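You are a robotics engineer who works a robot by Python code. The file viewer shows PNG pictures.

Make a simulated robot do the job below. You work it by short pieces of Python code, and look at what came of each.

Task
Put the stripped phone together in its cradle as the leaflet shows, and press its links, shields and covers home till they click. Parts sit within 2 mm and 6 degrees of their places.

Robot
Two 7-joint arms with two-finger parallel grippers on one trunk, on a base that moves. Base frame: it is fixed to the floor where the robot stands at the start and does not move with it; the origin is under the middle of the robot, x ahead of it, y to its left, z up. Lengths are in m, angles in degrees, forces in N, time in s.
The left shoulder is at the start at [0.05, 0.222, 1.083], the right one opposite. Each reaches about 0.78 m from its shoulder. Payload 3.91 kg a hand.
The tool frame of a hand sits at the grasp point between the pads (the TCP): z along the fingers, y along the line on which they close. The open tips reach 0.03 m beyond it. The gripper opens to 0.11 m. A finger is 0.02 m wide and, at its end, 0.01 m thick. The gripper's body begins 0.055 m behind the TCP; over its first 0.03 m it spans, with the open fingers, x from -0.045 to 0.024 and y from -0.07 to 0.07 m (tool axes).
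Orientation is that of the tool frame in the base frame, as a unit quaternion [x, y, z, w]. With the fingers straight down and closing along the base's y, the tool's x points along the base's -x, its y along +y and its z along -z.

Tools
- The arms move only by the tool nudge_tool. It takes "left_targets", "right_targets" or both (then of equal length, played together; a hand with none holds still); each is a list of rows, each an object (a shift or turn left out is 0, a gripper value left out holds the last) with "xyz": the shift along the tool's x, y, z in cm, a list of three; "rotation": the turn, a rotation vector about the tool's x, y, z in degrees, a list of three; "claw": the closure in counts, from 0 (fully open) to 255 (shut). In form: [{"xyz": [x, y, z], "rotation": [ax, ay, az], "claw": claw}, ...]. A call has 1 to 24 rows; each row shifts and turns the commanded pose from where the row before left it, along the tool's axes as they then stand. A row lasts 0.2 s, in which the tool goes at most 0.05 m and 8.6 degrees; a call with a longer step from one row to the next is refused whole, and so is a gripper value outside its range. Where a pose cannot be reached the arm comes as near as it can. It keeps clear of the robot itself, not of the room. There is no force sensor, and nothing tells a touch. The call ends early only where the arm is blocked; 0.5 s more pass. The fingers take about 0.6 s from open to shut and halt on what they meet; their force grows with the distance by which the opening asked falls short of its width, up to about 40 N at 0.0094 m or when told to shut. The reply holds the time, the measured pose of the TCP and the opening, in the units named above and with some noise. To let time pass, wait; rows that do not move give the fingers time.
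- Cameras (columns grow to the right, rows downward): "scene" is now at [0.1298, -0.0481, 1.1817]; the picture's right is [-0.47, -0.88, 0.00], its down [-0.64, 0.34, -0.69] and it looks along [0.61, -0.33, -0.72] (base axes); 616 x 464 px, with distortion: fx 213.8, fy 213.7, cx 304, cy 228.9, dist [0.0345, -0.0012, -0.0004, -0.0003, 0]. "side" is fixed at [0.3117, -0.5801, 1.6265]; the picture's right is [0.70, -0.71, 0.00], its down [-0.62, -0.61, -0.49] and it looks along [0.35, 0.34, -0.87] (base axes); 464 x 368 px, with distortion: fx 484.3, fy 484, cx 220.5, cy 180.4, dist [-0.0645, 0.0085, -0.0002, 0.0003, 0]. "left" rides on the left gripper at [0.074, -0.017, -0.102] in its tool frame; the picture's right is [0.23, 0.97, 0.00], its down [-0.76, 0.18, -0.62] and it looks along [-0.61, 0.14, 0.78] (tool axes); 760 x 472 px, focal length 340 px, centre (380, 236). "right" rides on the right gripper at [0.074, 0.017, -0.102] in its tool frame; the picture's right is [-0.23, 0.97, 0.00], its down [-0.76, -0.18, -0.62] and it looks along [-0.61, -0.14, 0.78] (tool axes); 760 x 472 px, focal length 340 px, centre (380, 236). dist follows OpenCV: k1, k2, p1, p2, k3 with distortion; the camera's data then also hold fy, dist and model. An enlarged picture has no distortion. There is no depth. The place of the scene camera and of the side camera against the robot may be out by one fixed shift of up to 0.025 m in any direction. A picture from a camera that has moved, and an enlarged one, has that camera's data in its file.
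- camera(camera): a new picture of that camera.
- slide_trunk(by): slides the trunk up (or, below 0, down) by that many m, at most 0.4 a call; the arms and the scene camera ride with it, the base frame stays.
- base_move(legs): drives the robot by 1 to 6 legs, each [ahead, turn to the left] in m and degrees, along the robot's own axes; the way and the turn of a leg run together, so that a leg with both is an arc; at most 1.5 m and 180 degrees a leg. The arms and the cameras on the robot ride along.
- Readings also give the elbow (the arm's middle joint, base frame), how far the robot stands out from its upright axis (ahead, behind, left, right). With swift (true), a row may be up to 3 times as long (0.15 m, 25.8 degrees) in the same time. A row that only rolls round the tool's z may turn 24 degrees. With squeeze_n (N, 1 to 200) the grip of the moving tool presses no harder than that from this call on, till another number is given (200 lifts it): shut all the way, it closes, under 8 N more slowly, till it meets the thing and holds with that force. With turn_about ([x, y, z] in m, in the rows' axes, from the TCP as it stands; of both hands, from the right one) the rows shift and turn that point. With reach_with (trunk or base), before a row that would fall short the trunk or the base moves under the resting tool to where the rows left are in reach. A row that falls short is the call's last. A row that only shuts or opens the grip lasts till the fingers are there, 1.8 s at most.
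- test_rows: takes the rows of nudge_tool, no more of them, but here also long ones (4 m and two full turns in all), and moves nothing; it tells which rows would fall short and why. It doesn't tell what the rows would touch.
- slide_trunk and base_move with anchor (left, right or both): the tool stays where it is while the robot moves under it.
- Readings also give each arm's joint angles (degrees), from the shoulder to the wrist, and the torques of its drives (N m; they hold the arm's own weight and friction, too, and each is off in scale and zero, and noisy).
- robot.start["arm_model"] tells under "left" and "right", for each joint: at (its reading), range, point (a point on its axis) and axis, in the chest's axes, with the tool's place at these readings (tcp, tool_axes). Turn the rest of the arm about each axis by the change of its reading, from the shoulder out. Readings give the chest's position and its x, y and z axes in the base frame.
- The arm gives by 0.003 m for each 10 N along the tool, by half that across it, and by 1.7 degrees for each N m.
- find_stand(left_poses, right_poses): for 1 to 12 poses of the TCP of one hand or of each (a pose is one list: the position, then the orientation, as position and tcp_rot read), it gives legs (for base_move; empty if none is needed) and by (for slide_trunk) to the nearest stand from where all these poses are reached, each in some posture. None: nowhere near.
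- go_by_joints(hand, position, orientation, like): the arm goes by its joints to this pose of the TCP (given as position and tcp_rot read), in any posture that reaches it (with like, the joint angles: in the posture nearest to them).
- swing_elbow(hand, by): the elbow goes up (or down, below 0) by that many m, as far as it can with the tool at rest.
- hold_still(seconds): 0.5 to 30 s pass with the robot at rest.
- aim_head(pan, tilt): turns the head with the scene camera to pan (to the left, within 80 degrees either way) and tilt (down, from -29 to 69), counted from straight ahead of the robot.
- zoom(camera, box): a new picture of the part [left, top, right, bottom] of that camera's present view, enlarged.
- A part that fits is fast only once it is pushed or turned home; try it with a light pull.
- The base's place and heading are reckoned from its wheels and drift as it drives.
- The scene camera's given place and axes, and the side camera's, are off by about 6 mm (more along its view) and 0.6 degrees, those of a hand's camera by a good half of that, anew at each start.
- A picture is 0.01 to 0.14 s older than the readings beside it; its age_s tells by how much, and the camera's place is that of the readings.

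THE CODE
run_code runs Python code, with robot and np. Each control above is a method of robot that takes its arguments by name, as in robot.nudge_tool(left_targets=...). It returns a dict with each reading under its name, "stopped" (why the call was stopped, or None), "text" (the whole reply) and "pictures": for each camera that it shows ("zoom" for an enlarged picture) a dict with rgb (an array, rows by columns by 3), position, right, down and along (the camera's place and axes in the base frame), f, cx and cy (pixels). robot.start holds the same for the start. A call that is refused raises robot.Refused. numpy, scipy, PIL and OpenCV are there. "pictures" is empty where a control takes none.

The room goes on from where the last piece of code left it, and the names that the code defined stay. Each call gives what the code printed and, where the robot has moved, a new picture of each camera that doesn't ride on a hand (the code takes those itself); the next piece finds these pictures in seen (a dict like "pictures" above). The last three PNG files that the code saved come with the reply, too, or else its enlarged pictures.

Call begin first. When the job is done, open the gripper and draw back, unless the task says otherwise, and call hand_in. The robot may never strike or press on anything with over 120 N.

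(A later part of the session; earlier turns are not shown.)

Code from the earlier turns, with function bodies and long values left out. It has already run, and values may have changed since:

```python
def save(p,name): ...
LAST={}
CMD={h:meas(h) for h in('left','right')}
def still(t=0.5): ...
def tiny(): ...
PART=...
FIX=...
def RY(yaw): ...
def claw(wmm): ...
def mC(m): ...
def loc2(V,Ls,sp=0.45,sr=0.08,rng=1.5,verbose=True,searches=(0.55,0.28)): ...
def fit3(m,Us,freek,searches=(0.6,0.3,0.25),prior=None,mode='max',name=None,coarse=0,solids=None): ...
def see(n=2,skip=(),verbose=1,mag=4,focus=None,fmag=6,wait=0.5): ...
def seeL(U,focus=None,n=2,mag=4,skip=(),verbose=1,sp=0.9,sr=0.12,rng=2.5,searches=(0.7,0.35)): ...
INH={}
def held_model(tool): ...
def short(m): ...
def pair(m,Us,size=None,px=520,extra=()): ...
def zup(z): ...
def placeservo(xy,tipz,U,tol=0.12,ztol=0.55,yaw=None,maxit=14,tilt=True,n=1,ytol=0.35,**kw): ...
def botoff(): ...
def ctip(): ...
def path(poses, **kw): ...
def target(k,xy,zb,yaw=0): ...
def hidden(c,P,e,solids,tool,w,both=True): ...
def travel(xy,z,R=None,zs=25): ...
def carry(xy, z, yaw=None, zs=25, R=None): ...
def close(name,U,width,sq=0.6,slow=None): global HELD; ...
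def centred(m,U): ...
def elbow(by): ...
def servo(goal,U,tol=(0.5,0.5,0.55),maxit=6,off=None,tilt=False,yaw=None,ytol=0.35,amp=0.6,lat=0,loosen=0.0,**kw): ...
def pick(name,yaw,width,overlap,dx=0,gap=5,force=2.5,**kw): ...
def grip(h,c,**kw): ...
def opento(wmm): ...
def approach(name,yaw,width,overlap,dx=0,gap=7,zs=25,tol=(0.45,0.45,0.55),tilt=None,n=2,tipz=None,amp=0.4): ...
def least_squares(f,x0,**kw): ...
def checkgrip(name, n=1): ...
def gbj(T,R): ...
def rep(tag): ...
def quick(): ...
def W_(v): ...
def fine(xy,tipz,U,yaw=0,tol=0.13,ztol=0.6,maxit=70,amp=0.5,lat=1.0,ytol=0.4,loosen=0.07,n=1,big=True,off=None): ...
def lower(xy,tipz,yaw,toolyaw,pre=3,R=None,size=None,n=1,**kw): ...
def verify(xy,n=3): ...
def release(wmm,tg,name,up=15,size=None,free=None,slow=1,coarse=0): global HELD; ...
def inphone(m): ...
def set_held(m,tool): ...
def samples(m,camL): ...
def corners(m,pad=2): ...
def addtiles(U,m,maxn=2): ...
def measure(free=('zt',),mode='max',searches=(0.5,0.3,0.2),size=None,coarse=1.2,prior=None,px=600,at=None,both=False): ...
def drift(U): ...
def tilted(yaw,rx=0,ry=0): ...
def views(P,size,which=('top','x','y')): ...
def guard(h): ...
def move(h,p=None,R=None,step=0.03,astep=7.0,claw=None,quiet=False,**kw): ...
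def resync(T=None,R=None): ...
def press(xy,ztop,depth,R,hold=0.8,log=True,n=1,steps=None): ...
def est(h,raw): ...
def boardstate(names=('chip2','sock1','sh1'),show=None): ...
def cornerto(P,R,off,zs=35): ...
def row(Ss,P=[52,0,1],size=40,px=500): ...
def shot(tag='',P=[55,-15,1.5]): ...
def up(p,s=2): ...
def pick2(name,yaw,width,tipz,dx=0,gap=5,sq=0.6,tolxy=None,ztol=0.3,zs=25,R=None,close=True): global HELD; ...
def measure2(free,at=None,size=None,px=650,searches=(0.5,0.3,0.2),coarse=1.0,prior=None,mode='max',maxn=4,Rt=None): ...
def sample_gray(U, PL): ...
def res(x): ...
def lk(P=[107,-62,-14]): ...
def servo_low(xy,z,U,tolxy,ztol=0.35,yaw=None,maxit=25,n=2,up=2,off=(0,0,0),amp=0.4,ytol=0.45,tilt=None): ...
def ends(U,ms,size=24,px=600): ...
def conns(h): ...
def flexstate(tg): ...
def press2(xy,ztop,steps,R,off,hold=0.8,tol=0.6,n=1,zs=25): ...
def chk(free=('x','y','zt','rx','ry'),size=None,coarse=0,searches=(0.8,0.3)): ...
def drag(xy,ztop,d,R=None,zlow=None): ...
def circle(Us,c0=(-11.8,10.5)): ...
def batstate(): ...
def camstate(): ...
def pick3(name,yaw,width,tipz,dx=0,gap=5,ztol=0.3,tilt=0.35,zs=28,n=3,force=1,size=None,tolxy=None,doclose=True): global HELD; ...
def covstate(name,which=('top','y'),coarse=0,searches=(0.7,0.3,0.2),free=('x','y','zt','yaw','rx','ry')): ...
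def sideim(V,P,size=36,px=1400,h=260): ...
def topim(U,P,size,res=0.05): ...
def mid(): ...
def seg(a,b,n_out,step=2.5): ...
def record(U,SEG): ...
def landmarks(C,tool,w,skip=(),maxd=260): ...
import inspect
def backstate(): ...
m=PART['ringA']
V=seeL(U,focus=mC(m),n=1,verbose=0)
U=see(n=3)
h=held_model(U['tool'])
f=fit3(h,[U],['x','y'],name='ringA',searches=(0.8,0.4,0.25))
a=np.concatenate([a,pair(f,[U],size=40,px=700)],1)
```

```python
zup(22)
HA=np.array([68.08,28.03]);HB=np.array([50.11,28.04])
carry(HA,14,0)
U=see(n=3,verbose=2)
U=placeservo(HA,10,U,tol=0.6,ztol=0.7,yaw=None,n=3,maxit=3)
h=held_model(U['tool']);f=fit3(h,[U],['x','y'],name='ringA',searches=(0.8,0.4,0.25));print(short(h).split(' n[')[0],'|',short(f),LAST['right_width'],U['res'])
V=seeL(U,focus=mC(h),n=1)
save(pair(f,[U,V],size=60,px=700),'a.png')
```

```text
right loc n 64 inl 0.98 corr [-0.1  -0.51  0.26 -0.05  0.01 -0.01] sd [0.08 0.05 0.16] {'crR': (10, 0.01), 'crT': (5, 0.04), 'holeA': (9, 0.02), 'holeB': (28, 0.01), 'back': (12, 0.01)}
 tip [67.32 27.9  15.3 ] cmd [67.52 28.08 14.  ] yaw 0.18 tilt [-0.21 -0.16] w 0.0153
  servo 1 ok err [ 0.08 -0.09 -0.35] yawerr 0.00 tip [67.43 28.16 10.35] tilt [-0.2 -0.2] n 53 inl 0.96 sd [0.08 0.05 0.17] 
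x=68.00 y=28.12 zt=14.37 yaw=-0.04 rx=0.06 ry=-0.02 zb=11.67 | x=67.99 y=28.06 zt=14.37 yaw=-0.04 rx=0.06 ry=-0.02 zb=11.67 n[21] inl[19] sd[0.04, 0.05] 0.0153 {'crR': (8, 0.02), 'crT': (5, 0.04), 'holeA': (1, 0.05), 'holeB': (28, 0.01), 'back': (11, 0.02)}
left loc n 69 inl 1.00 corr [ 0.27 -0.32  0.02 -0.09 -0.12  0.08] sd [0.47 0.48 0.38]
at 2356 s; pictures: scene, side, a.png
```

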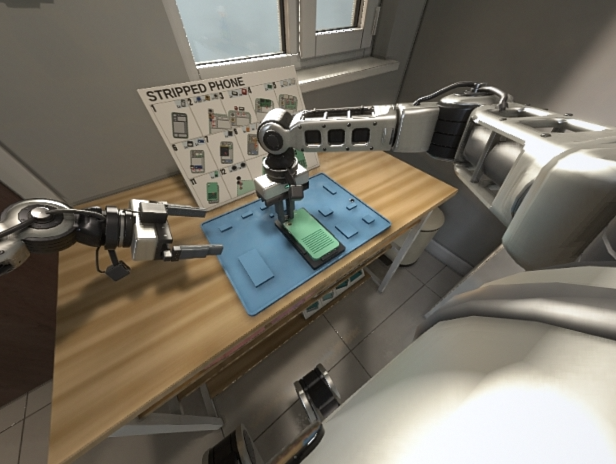

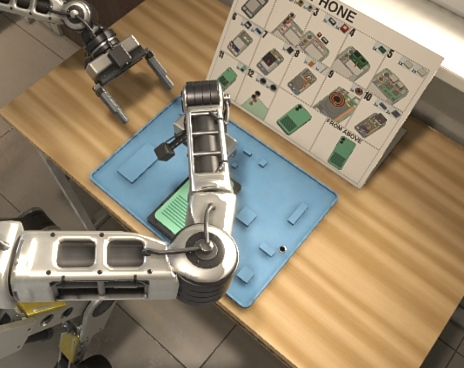

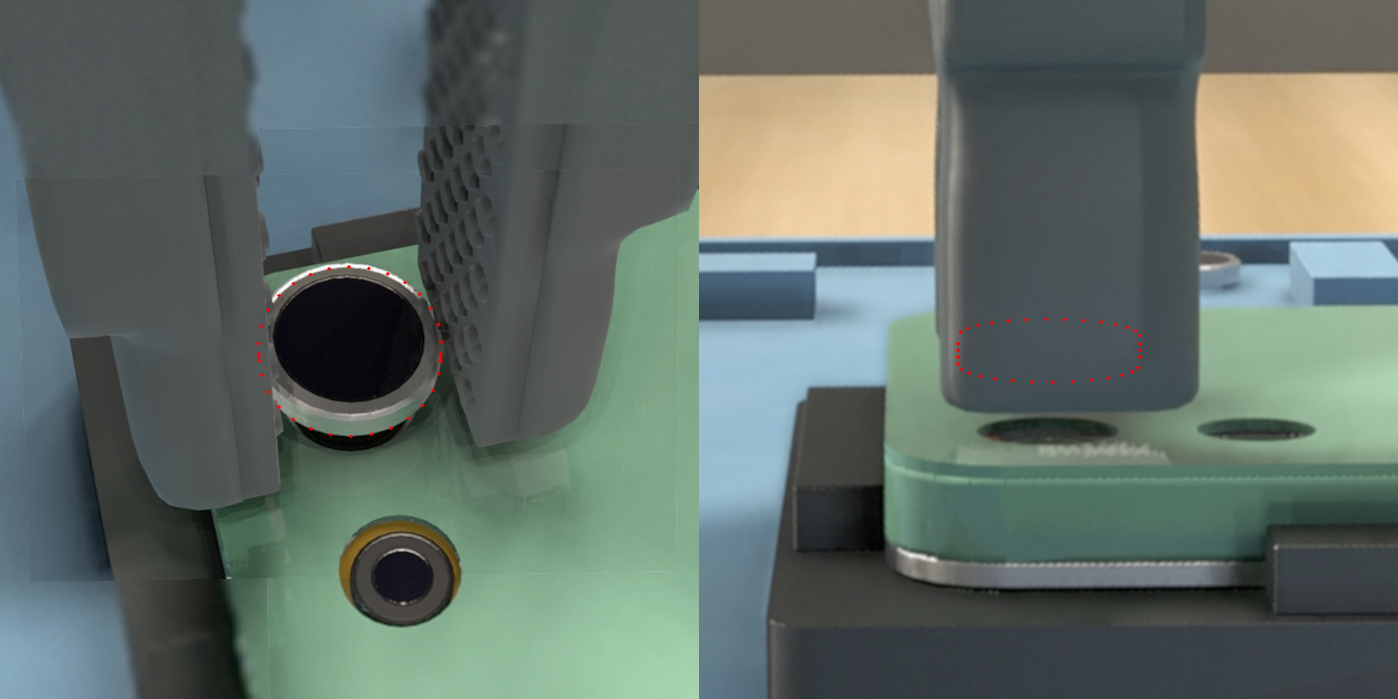

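```python
path([(ctip()+[0,0,-4],CMD['right'][1],4)]);U=see(n=3)
U=fine(HA,6.1,U,yaw=None,tol=0.17,ztol=0.45,maxit=30,n=3,amp=0.3,big=False)
h=held_model(U['tool']);f=fit3(h,[U],['x','y'],name='ringA',searches=(0.8,0.4,0.25));print(short(h).split(' n[')[0],'|',short(f),LAST['right_width'])
a=pair(f,[U],size=50,px=500)
if U['ok']:
    grip('right',claw(20.5),squeeze_n=1);still(0.6);print(LAST['right_width'])
    path([(ctip()+[0,0,4],CMD['right'][1],3),(ctip()+[0,0,14],CMD['right'][1],2)])
    HELD=None;FIX.pop('holeA');PART['ringA'].update(x=HA[0],y=HA[1],zt=8.7)
    m=PART['ringA'];U=see(n=3,skip=('ringA',),focus=mC(m));V=seeL(U,focus=mC(m),n=1,skip=('ringA',))
    f=fit3(m,[U,V],['x','y','zt','rx','ry'],name='ringA',searches=(0.8,0.4,0.25));print(short(f))
    a=np.concatenate([a,pair(f,[U,V],size=40,px=500)],1)
    save(sideim(V,[60,28,7],size=44,px=1400,h=460),'b.png')
save(a,'a.png')
```

```text
right loc n 55 inl 0.98 corr [-0.23 -0.11  0.83 -0.06  0.    0.03] sd [0.08 0.05 0.15] 
 tip [68.06 27.76  5.87] cmd [67.52 28.08  5.  ] yaw 0.17 tilt [-0.19 -0.16] w 0.0153
  fine 21 ok err [-0.08  0.02 -0.1 ] yawerr 0.00 tip [67.59 28.05  6.2 ] tilt [-0.2 -0.2] n 56 inl 1.00 sd [0.08 0.05 0.15] 
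x=68.17 y=28.01 zt=10.22 yaw=-0.09 rx=0.01 ry=0.03 zb=7.52 | x=68.18 y=27.92 zt=10.22 yaw=-0.09 rx=0.01 ry=0.03 zb=7.52 n[21] inl[19] sd[0.04, 0.05] 0.0153
0.0205
right loc n 57 inl 0.98 corr [ 0.43 -0.96  0.16 -0.06 -0.03 -0.02] sd [0.08 0.05 0.15] 
 tip [67.63 27.84 20.18] cmd [66.88 28.41 19.98] yaw 0.10 tilt [-0.24 -0.19] w 0.0205
left loc n 69 inl 0.99 corr [ 0.33 -0.48 -0.01 -0.09 -0.11  0.08] sd [0.48 0.48 0.38] 
x=67.82 y=28.15 zt=8.64 yaw=0.00 rx=0.05 ry=-0.59 zb=5.94 n[29, 28] inl[21, 19] sd[0.05, 0.04, 0.03, 0.32, 0.4]
at 2389 s; pictures: scene, side, b.png, a.png
```

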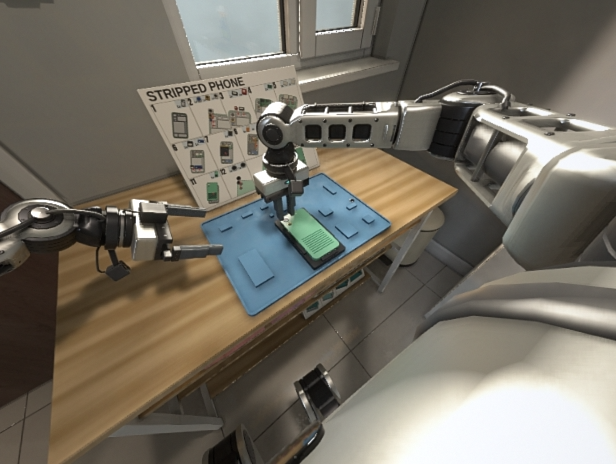

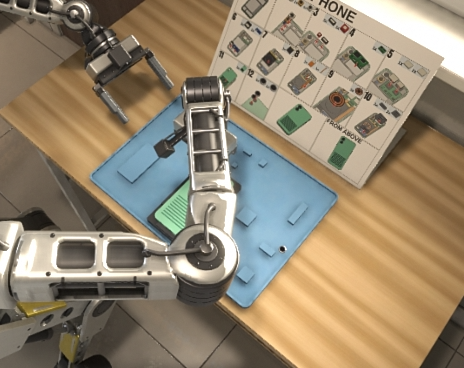

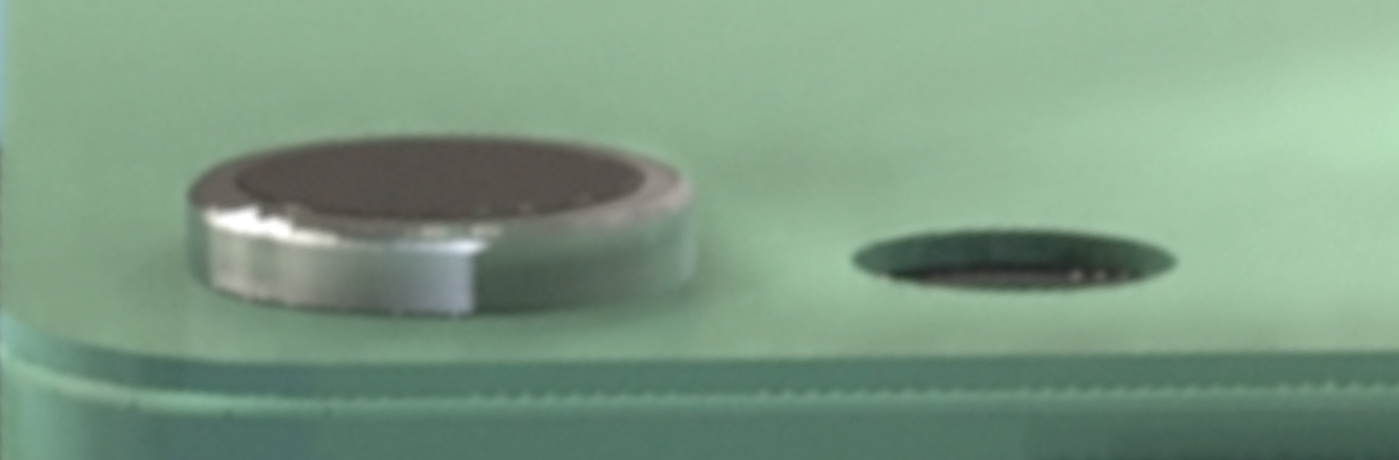

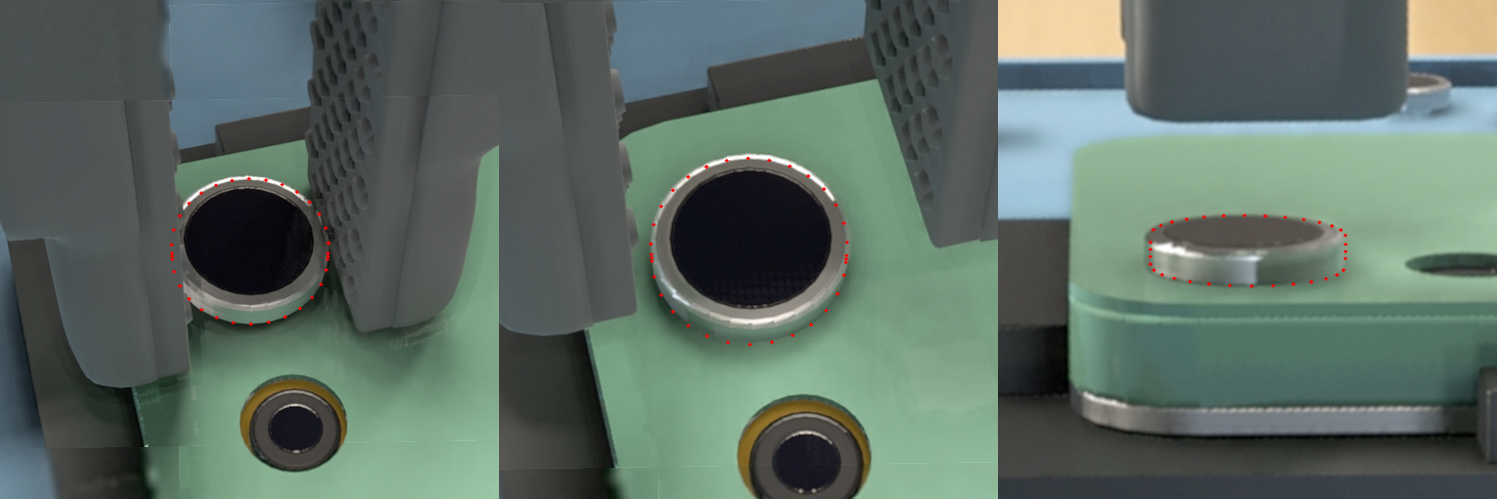

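```python
PART['ringA'].update(x=68.0,y=28.08,zt=8.65,sg=0.3)
def ringstate(name):
    m=PART[name];travel([m['x'],m['y']],26,RY(0),zs=26);
    if LAST['right_width']<0.018: opento(26)
    U=see(n=3,skip=('ringA','ringB'),focus=mC(m),verbose=0);V=seeL(U,focus=mC(m),n=1,skip=('ringA','ringB'),verbose=0)
    f=fit3(m,[U,V],['x','y','zt','rx','ry'],name=name,searches=(0.8,0.4,0.25));print(name,short(f));return U,V,f
U=press2(HA,8.65,[0,1,2,3.5,5.5],RY(0),[0,0,-0.55],n=3,zs=22)
U,V,f=ringstate('ringA')
save(pair(f,[U,V],size=40,px=700),'a.png')
```

```text
servo 1 ok err [-0.14  0.58  0.27] yawerr 0.00 tip [68.22 27.45  9.43] tilt [-0.3 -0.1] n 55 inl 0.96 sd [0.08 0.05 0.17] 
  over 0.0 contact pt [68.15 27.52  8.98] F~1.1 dtq [ 0.3  0.  -0.2 -0. ] inl 0.96
  over 1.0 contact pt [68.58 27.34  8.86] F~4.0 dtq [-0.4  0.5 -0.6 -0.6] inl 0.95
  over 2.0 contact pt [68.57 27.39  8.88] F~7.4 dtq [-1.  -1.  -0.9 -0.5] inl 0.96
  over 3.5 contact pt [68.61 27.38  8.74] F~12.0 dtq [-2.8  0.2 -2.2 -0.6] inl 0.98
  over 5.5 contact pt [68.65 27.38  8.61] F~18.2 dtq [-4.  -0.3 -3.2 -0.9] inl 0.96
ringA x=67.71 y=28.21 zt=8.68 yaw=0.00 rx=-0.04 ry=-0.68 zb=5.98 n[29, 30] inl[20, 20] sd[0.05, 0.04, 0.03, 0.32, 0.39]
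at 2404 s; pictures: scene, side, a.png
```

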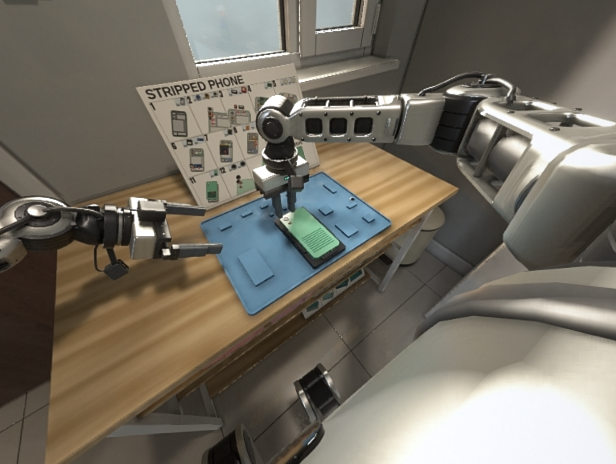

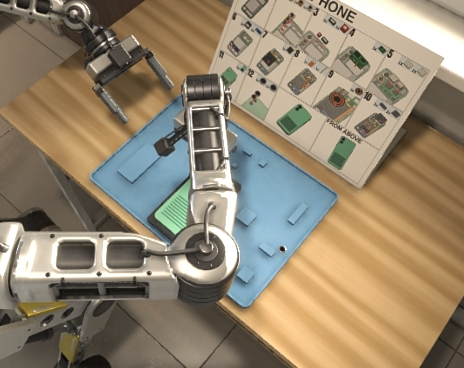

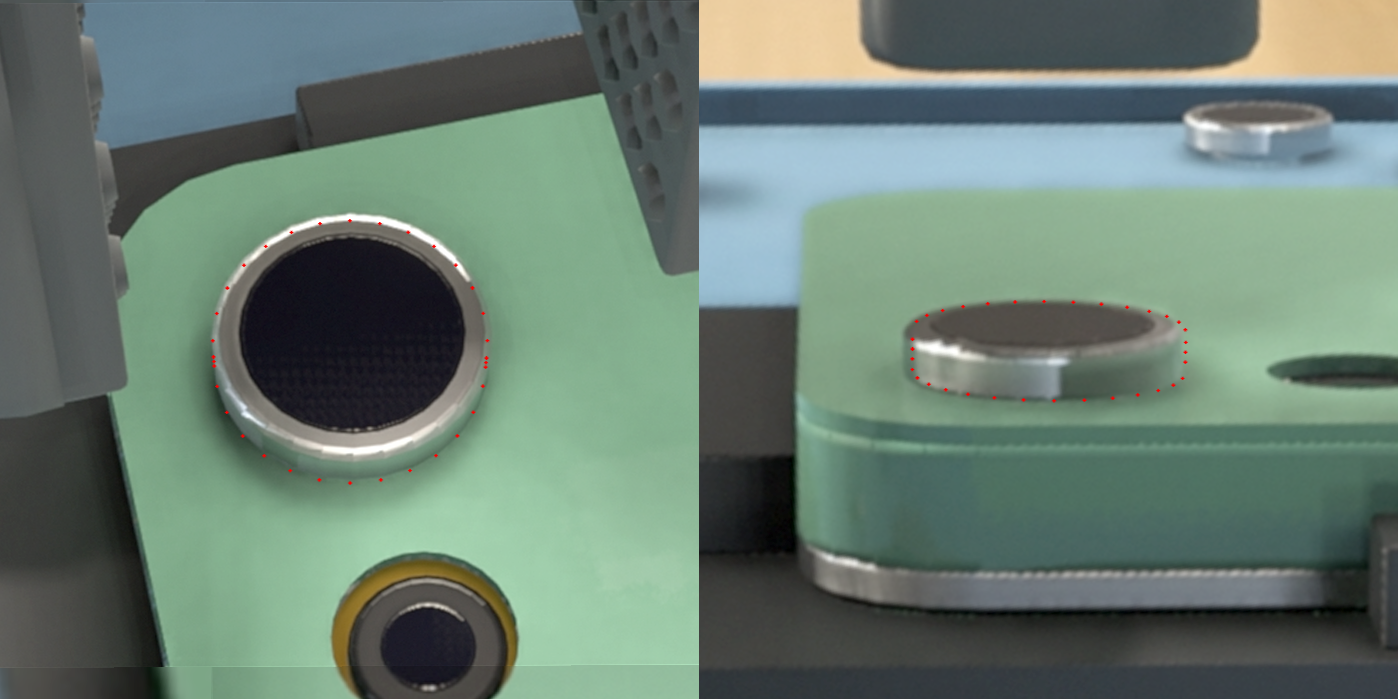

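```python
def pulltest(name,xy,w):
    global HELD
    m=PART[name];opento(w+5);travel(xy,14,RY(0),zs=14);U=see(n=3,verbose=0)
    U=servo([*xy,11],U,tol=(0.7,0.6,0.8),yaw=0,n=3)
    U=servo_low(xy,6.2,U,(0.7,0.3),ztol=0.45,yaw=0,maxit=25,n=3,amp=0.25)
    if not U['ok']: tiny();return
    grip('right',255,squeeze_n=1);still(0.8);U=see(n=3,skip=(name,));print('w',LAST['right_width'])
    V=seeL(U,focus=mC(m),n=1,verbose=0,skip=(name,));a=[pair(m,[U,V],size=44,px=600)]
    path([(ctip()+[0,0,2],CMD['right'][1],3)]);U2=see(n=3,skip=(name,));print('w',LAST['right_width'],'lift',(U2['tip']-U['tip']).round(2))
    V2=seeL(U2,focus=mC(m),n=1,verbose=0,skip=(name,));a.append(pair(m,[U2,V2],size=44,px=600))
    save(np.concatenate(a,0),'a.png');return U,V,U2,V2
PART['ringA'].update(x=68.05,y=28.1,zt=8.67)
PT=pulltest('ringA',[68.05,28.1],16)
```

```text
servo 1 ok err [-0.52  0.37  0.44] yawerr -0.07 tip [68.57 27.73 10.56] tilt [-0.   0.1] n 84 inl 0.99 sd [0.08 0.05 0.16] 
  low 2 True err [-0.46  0.23  0.16] yawerr -0.12 tip [68.51 27.87  6.04] tilt [ 0.1 -0. ] inl 0.99 sd [0.08 0.05 0.15]
right loc n 55 inl 0.98 corr [ 0.25 -0.11  0.34 -0.   -0.03  0.01] sd [0.08 0.05 0.15] 
 tip [68.5  28.    6.05] cmd [67.67 28.32  5.79] yaw 0.13 tilt [ 0.12 -0.02] w 0.0156
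w 0.0156
right loc n 55 inl 0.96 corr [-0.14  0.44  0.91 -0.04 -0.    0.11] sd [0.09 0.05 0.19] 
 tip [68.27 28.39  8.58] cmd [67.67 28.32  7.79] yaw 0.17 tilt [ 0.06 -0.05] w 0.0
w 0.0 lift [-0.24  0.4   2.53]
at 2415 s; pictures: scene, side, a.png
```

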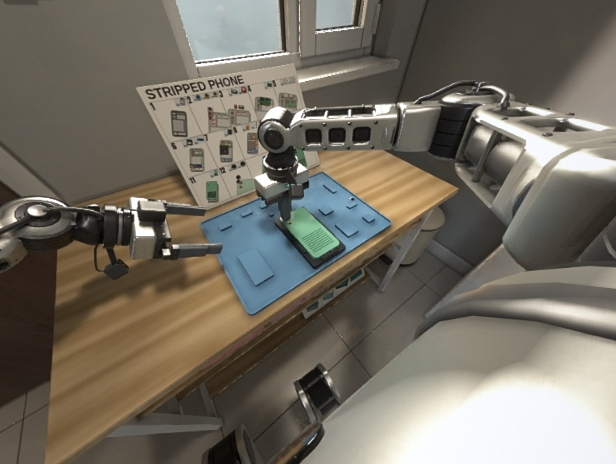

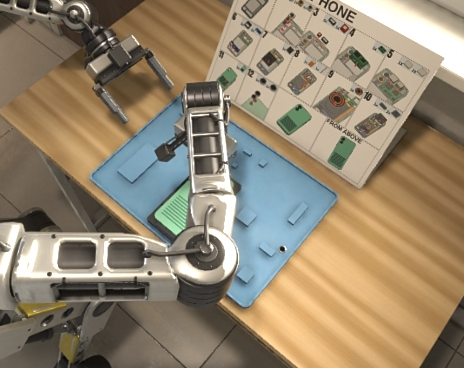

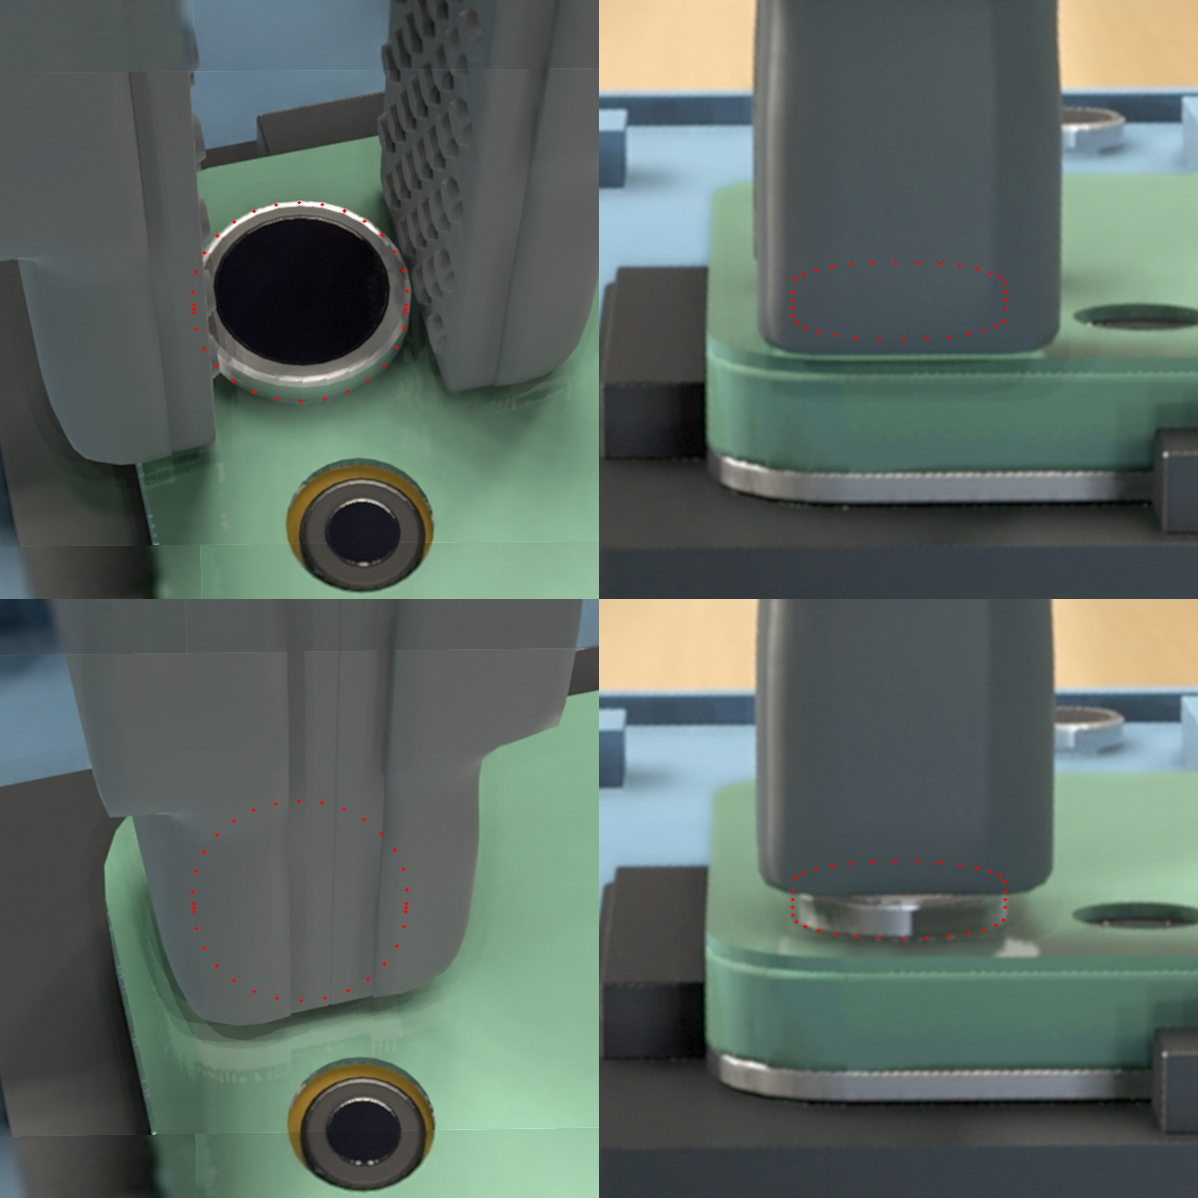

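```python
path([(ctip()+[0,0,5],CMD['right'][1],2),(ctip()+[0,0,22],CMD['right'][1],2)])
opento(22)
PART['ringB'].update(r=6.8,t=2.7,zt=-13.45)
m=PART['ringB']
travel([m['x'],m['y']],3,RY(0),zs=32);U=see(n=2,verbose=2,focus=mC(m));print(U['e'])
V=seeL(U,focus=mC(m),n=2,skip=('ringB',))
Uraw=dict(U)
f=fit3(m,[U,V],['x','y','zt'],name='ringB',searches=(0.8,0.4,0.25));print(short(f))
save(pair(f,[U,V],size=60,px=700),'a.png')
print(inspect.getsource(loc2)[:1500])
```

```text
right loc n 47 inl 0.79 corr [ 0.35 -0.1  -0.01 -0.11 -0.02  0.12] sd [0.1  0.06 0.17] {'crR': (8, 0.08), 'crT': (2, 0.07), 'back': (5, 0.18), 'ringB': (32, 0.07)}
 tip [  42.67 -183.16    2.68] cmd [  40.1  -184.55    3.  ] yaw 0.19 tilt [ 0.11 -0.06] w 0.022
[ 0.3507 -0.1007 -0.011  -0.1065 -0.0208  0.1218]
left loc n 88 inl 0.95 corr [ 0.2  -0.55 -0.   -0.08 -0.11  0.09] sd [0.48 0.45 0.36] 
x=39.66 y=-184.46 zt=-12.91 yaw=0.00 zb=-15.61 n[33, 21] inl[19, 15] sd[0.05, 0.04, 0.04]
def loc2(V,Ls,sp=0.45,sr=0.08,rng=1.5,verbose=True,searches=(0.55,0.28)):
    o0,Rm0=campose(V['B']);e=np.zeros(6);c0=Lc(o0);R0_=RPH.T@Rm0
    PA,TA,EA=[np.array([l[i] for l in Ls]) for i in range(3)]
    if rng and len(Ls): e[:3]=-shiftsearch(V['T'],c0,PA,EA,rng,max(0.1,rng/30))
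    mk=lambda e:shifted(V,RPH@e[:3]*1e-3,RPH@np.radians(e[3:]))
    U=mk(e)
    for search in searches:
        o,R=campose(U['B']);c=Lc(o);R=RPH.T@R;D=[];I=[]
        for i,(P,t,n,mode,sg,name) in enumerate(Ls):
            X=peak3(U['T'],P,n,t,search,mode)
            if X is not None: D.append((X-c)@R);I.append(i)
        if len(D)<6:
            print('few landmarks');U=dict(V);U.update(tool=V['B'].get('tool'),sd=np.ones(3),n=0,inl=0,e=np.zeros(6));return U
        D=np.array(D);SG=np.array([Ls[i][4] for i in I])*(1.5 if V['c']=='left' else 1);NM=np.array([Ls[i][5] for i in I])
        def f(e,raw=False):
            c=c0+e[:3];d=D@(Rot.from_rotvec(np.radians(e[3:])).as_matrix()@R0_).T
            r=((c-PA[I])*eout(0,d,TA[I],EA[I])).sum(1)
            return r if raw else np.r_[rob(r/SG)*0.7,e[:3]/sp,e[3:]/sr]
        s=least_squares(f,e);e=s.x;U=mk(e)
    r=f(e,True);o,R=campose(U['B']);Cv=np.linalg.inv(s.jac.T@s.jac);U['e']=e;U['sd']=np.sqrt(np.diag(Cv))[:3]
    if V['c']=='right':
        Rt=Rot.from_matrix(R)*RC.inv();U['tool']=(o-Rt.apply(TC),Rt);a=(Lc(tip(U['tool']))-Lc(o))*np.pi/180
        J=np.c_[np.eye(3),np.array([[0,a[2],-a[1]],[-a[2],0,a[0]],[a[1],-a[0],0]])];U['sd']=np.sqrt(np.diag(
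at 2420 s; pictures: scene, side, a.png
```

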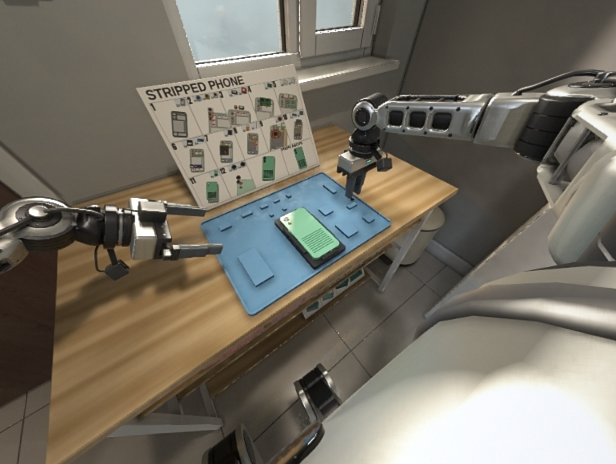

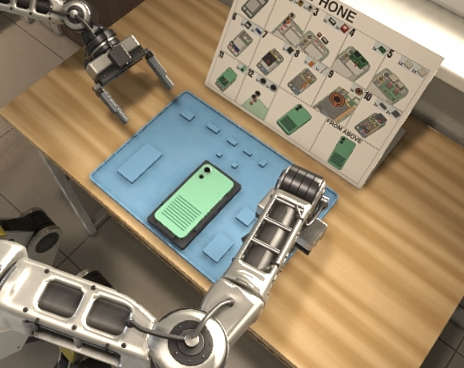

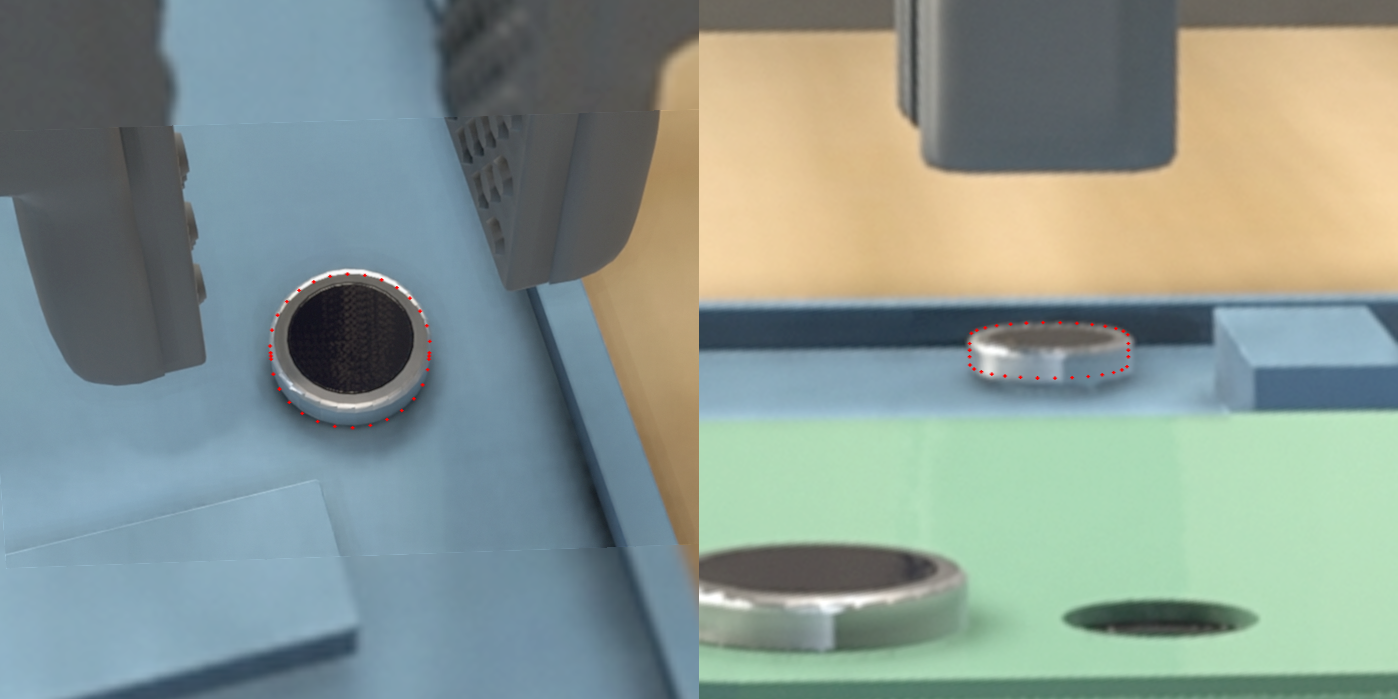

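```python
import cv2
def gridim(U,P,size,res):
    im=np.array(topim(U,P,size,res)).copy();H,W_2=im.shape[:2]
    for X in range(int(P[0]-size[0]/2)//5*5,int(P[0]+size[0]/2)+1,5):
        r=int(round(H/2-(X-P[0])/res));cv2.line(im,(0,r),(W_2,r),(255,255,0) if X%10==0 else (160,160,90),1);cv2.putText(im,str(X),(2,r-2),0,0.4,(255,0,0),1)
    for Y in range(int(P[1]-size[1]/2)//5*5,int(P[1]+size[1]/2)+1,5):
        c=int(round(W_2/2-(Y-P[1])/res));cv2.line(im,(c,0),(c,H),(255,255,0) if Y%10==0 else (160,160,90),1);cv2.putText(im,str(Y),(c+2,12),0,0.35,(255,0,0),1)
    return im
zup(25);opento(60);U=see(n=2,verbose=1,focus=[35,-186,-15],fmag=3)
save(np.concatenate([gridim(U,[38,-186,-16.7],(70,70),0.1),gridim(U,[38,-186,-9.9],(70,70),0.1)],1),'a.png')
```

```text
right loc n 58 inl 0.91 corr [ 0.65  0.5   0.46  0.01 -0.07  0.08] sd [0.11 0.08 0.15] 
 tip [  41.97 -183.29   25.78] cmd [  40.1  -184.55   25.  ] yaw 0.15 tilt [0.13 0.02] w 0.0601
at 2422 s; pictures: scene, side, a.png
```

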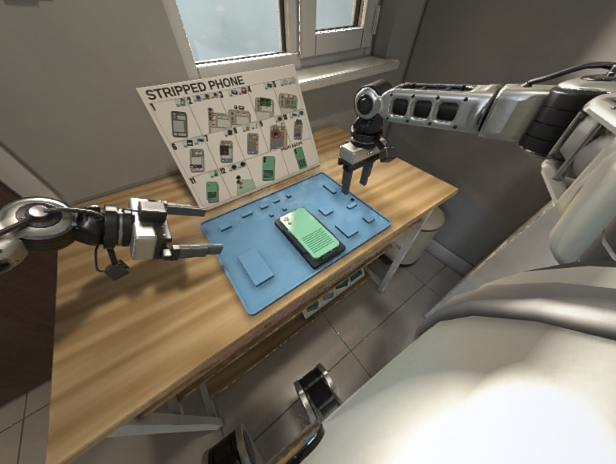

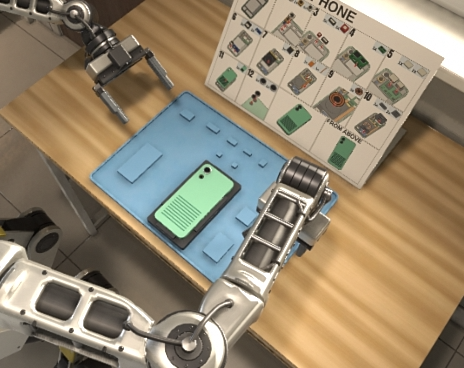

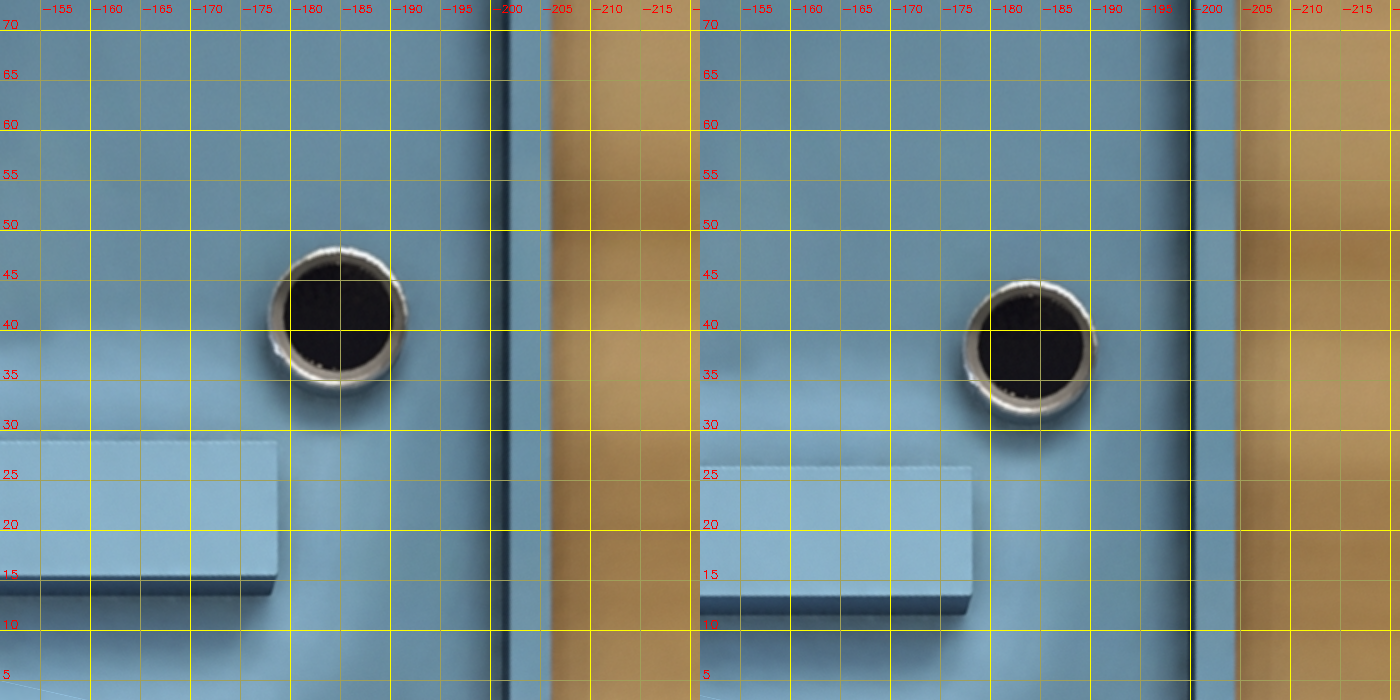

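```python
PART['ringB'].update(x=39.8,y=-184.4,zt=-13.2)
m=PART['ringB']
opento(19)
print(np.round(LAST['right_joint angles'],0) if 'right_joint angles' in LAST else list(LAST.keys()))
travel([39.0,-190.5],10,RY(90),zs=25)
print(np.round(LAST['right_joint angles'],0) if 'right_joint angles' in LAST else '')
U=see(n=2,verbose=2,focus=mC(m),fmag=4)
V=seeL(U,focus=mC(m),n=2,skip=('ringB',))
f=fit3(m,[U,V],['x','y','zt'],name='ringB',searches=(0.8,0.4,0.25));print(short(f))
save(pair(f,[U,V],size=70,px=700),'a.png')
save(np.concatenate([gridim(U,[38,-186,-16.7],(60,60),0.1),gridim(U,[38,-186,-9.9],(60,60),0.1)],1),'b.png')
```

```text
[ 76.  68. -84.  84.  86. -83.  12.]
[ 79.  68. -89.  83.  87. -80. -80.]
right loc n 23 inl 0.96 corr [ 0.86  0.66  0.46  0.08 -0.08 -0.03] sd [0.09 0.21 0.38] {'ringB': (23, 0.05)}
 tip [  41.41 -189.54   10.87] cmd [  39.  -190.5   10. ] yaw 89.97 tilt [0.15 0.  ] w 0.0185
left loc n 87 inl 0.98 corr [ 0.09 -0.51  0.1  -0.09 -0.11  0.1 ] sd [0.48 0.45 0.36] 
x=39.74 y=-184.55 zt=-12.92 yaw=0.00 zb=-15.62 n[23, 24] inl[20, 18] sd[0.04, 0.05, 0.03]
at 2427 s; pictures: scene, side, a.png, b.png
```

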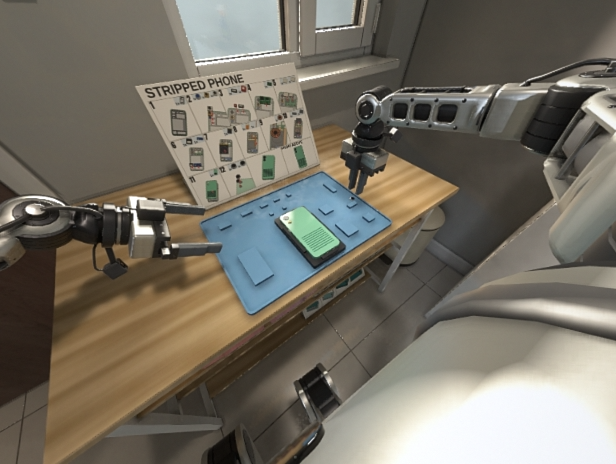

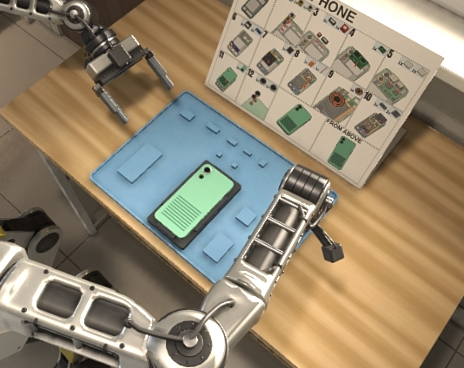

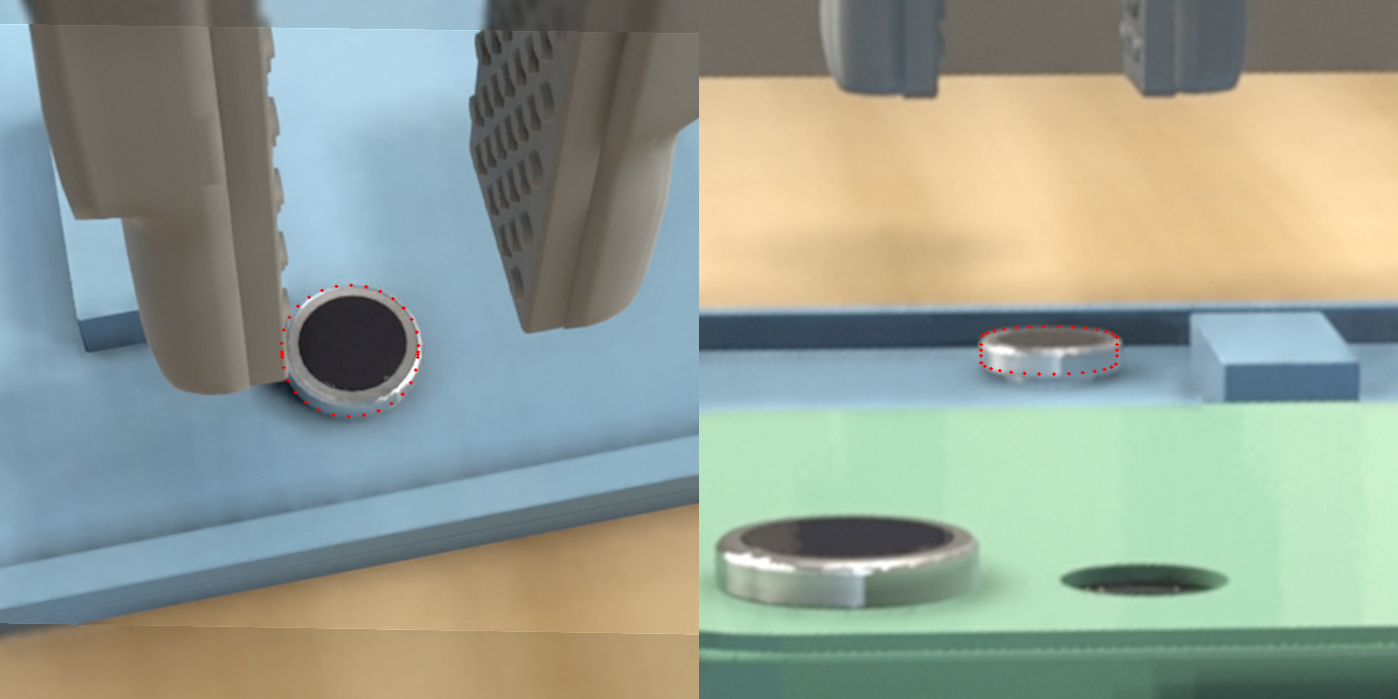

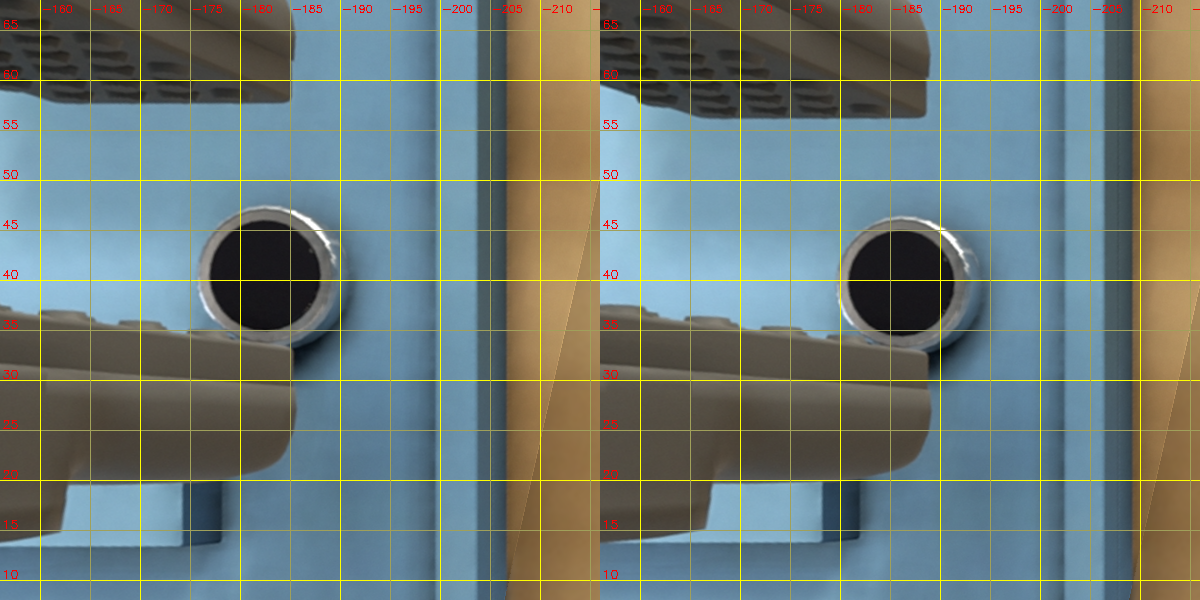

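```python
PART['ringB'].update(x=39.75,y=-184.45,zt=-13.1)
m=PART['ringB'];G=[39.75,-189.7]
path([(ctip()+[-1.6,0,-15],CMD['right'][1],4)]);U=see(n=1,verbose=1,focus=mC(m))
U=servo([*G,-8],U,tol=(0.45,0.45,0.7),yaw=90,n=1,maxit=10,amp=0.25,focus=mC(m))
tq=np.array(LAST['right_joint torques'])
if U['ok']:
    for dz in (-3,-3):
        path([(ctip()+[0,0,dz],CMD['right'][1],3)]);z0=U['tip'][2];U=see(n=1,verbose=0,focus=mC(m));print(U['tip'].round(2),U['sd'].round(2),(np.array(LAST['right_joint torques'])-tq).round(1)[:4])
        if z0-U['tip'][2]<2: break
V=seeL(U,focus=mC(m),n=2,skip=('ringB',))
save(pair(m,[U,V],size=56,px=700),'a.png')
```

```text
right loc n 32 inl 0.97 corr [ 0.56  0.93  0.51  0.09 -0.05 -0.02] sd [0.07 0.22 0.36] 
 tip [  39.24 -188.74   -3.95] cmd [  37.4 -190.5   -5. ] yaw 90.02 tilt [0.11 0.02] w 0.0185
  servo 2 ok err [-0.1   0.37  0.41] yawerr -0.00 tip [  39.85 -190.07   -8.41] tilt [-0.2  0.2] n 33 inl 0.85 sd [0.08 0.23 0.36] 
[  39.71 -190.12  -11.37] [0.1  0.24 0.36] [ 0.2 -0.4 -0.   0.1]
[  39.42 -189.61  -13.59] [0.1  0.24 0.36] [ 0.3 -0.5 -0.   0.1]
left loc n 88 inl 0.95 corr [ 0.11 -0.55 -0.01 -0.08 -0.11  0.1 ] sd [0.48 0.45 0.36]
at 2434 s; pictures: scene, side, a.png
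```

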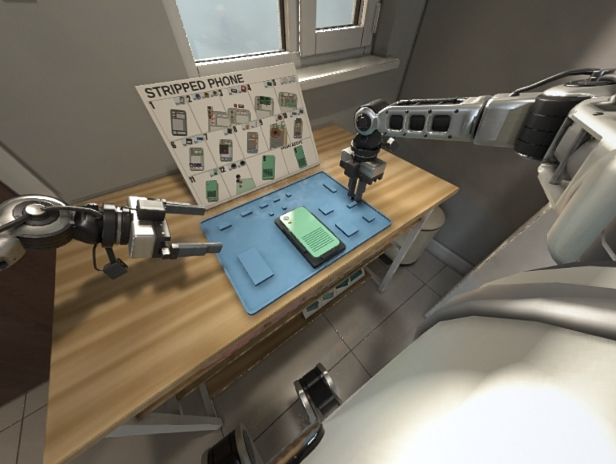

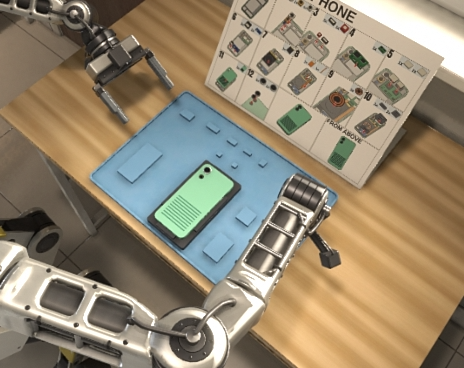

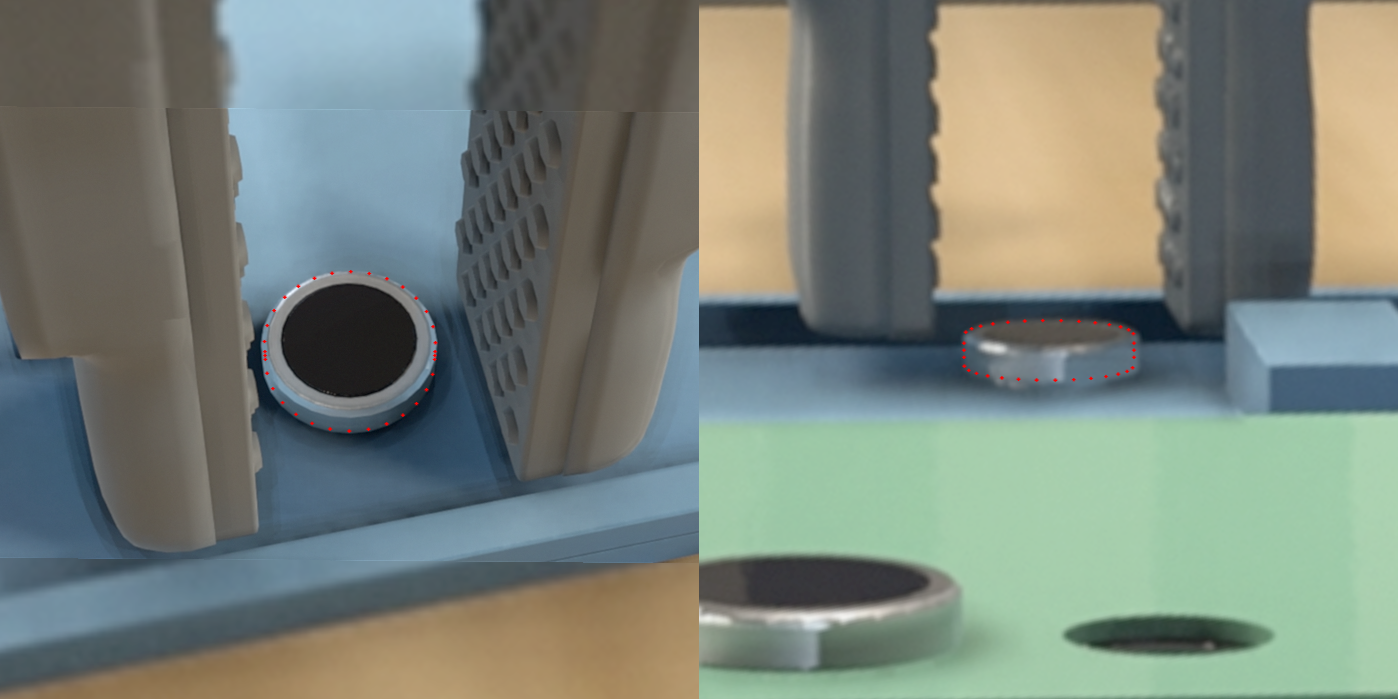

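```python
path([(ctip()+[0,0,-3],CMD['right'][1],3)]);U=see(n=1,verbose=0,focus=mC(m));print(U['tip'].round(2),U['sd'].round(2),(np.array(LAST['right_joint torques'])-tq).round(1)[:4])
V=seeL(U,focus=mC(m),n=2,skip=('ringB',))
save(pair(m,[U,V],size=40,px=700),'a.png')
```

```text
[  39.5  -189.23  -16.81] [0.09 0.24 0.35] [ 0.5 -0.3 -0.   0.1]
left loc n 88 inl 0.97 corr [ 0.11 -0.52 -0.01 -0.08 -0.11  0.1 ] sd [0.48 0.46 0.36]
at 2435 s; pictures: scene, side, a.png
```

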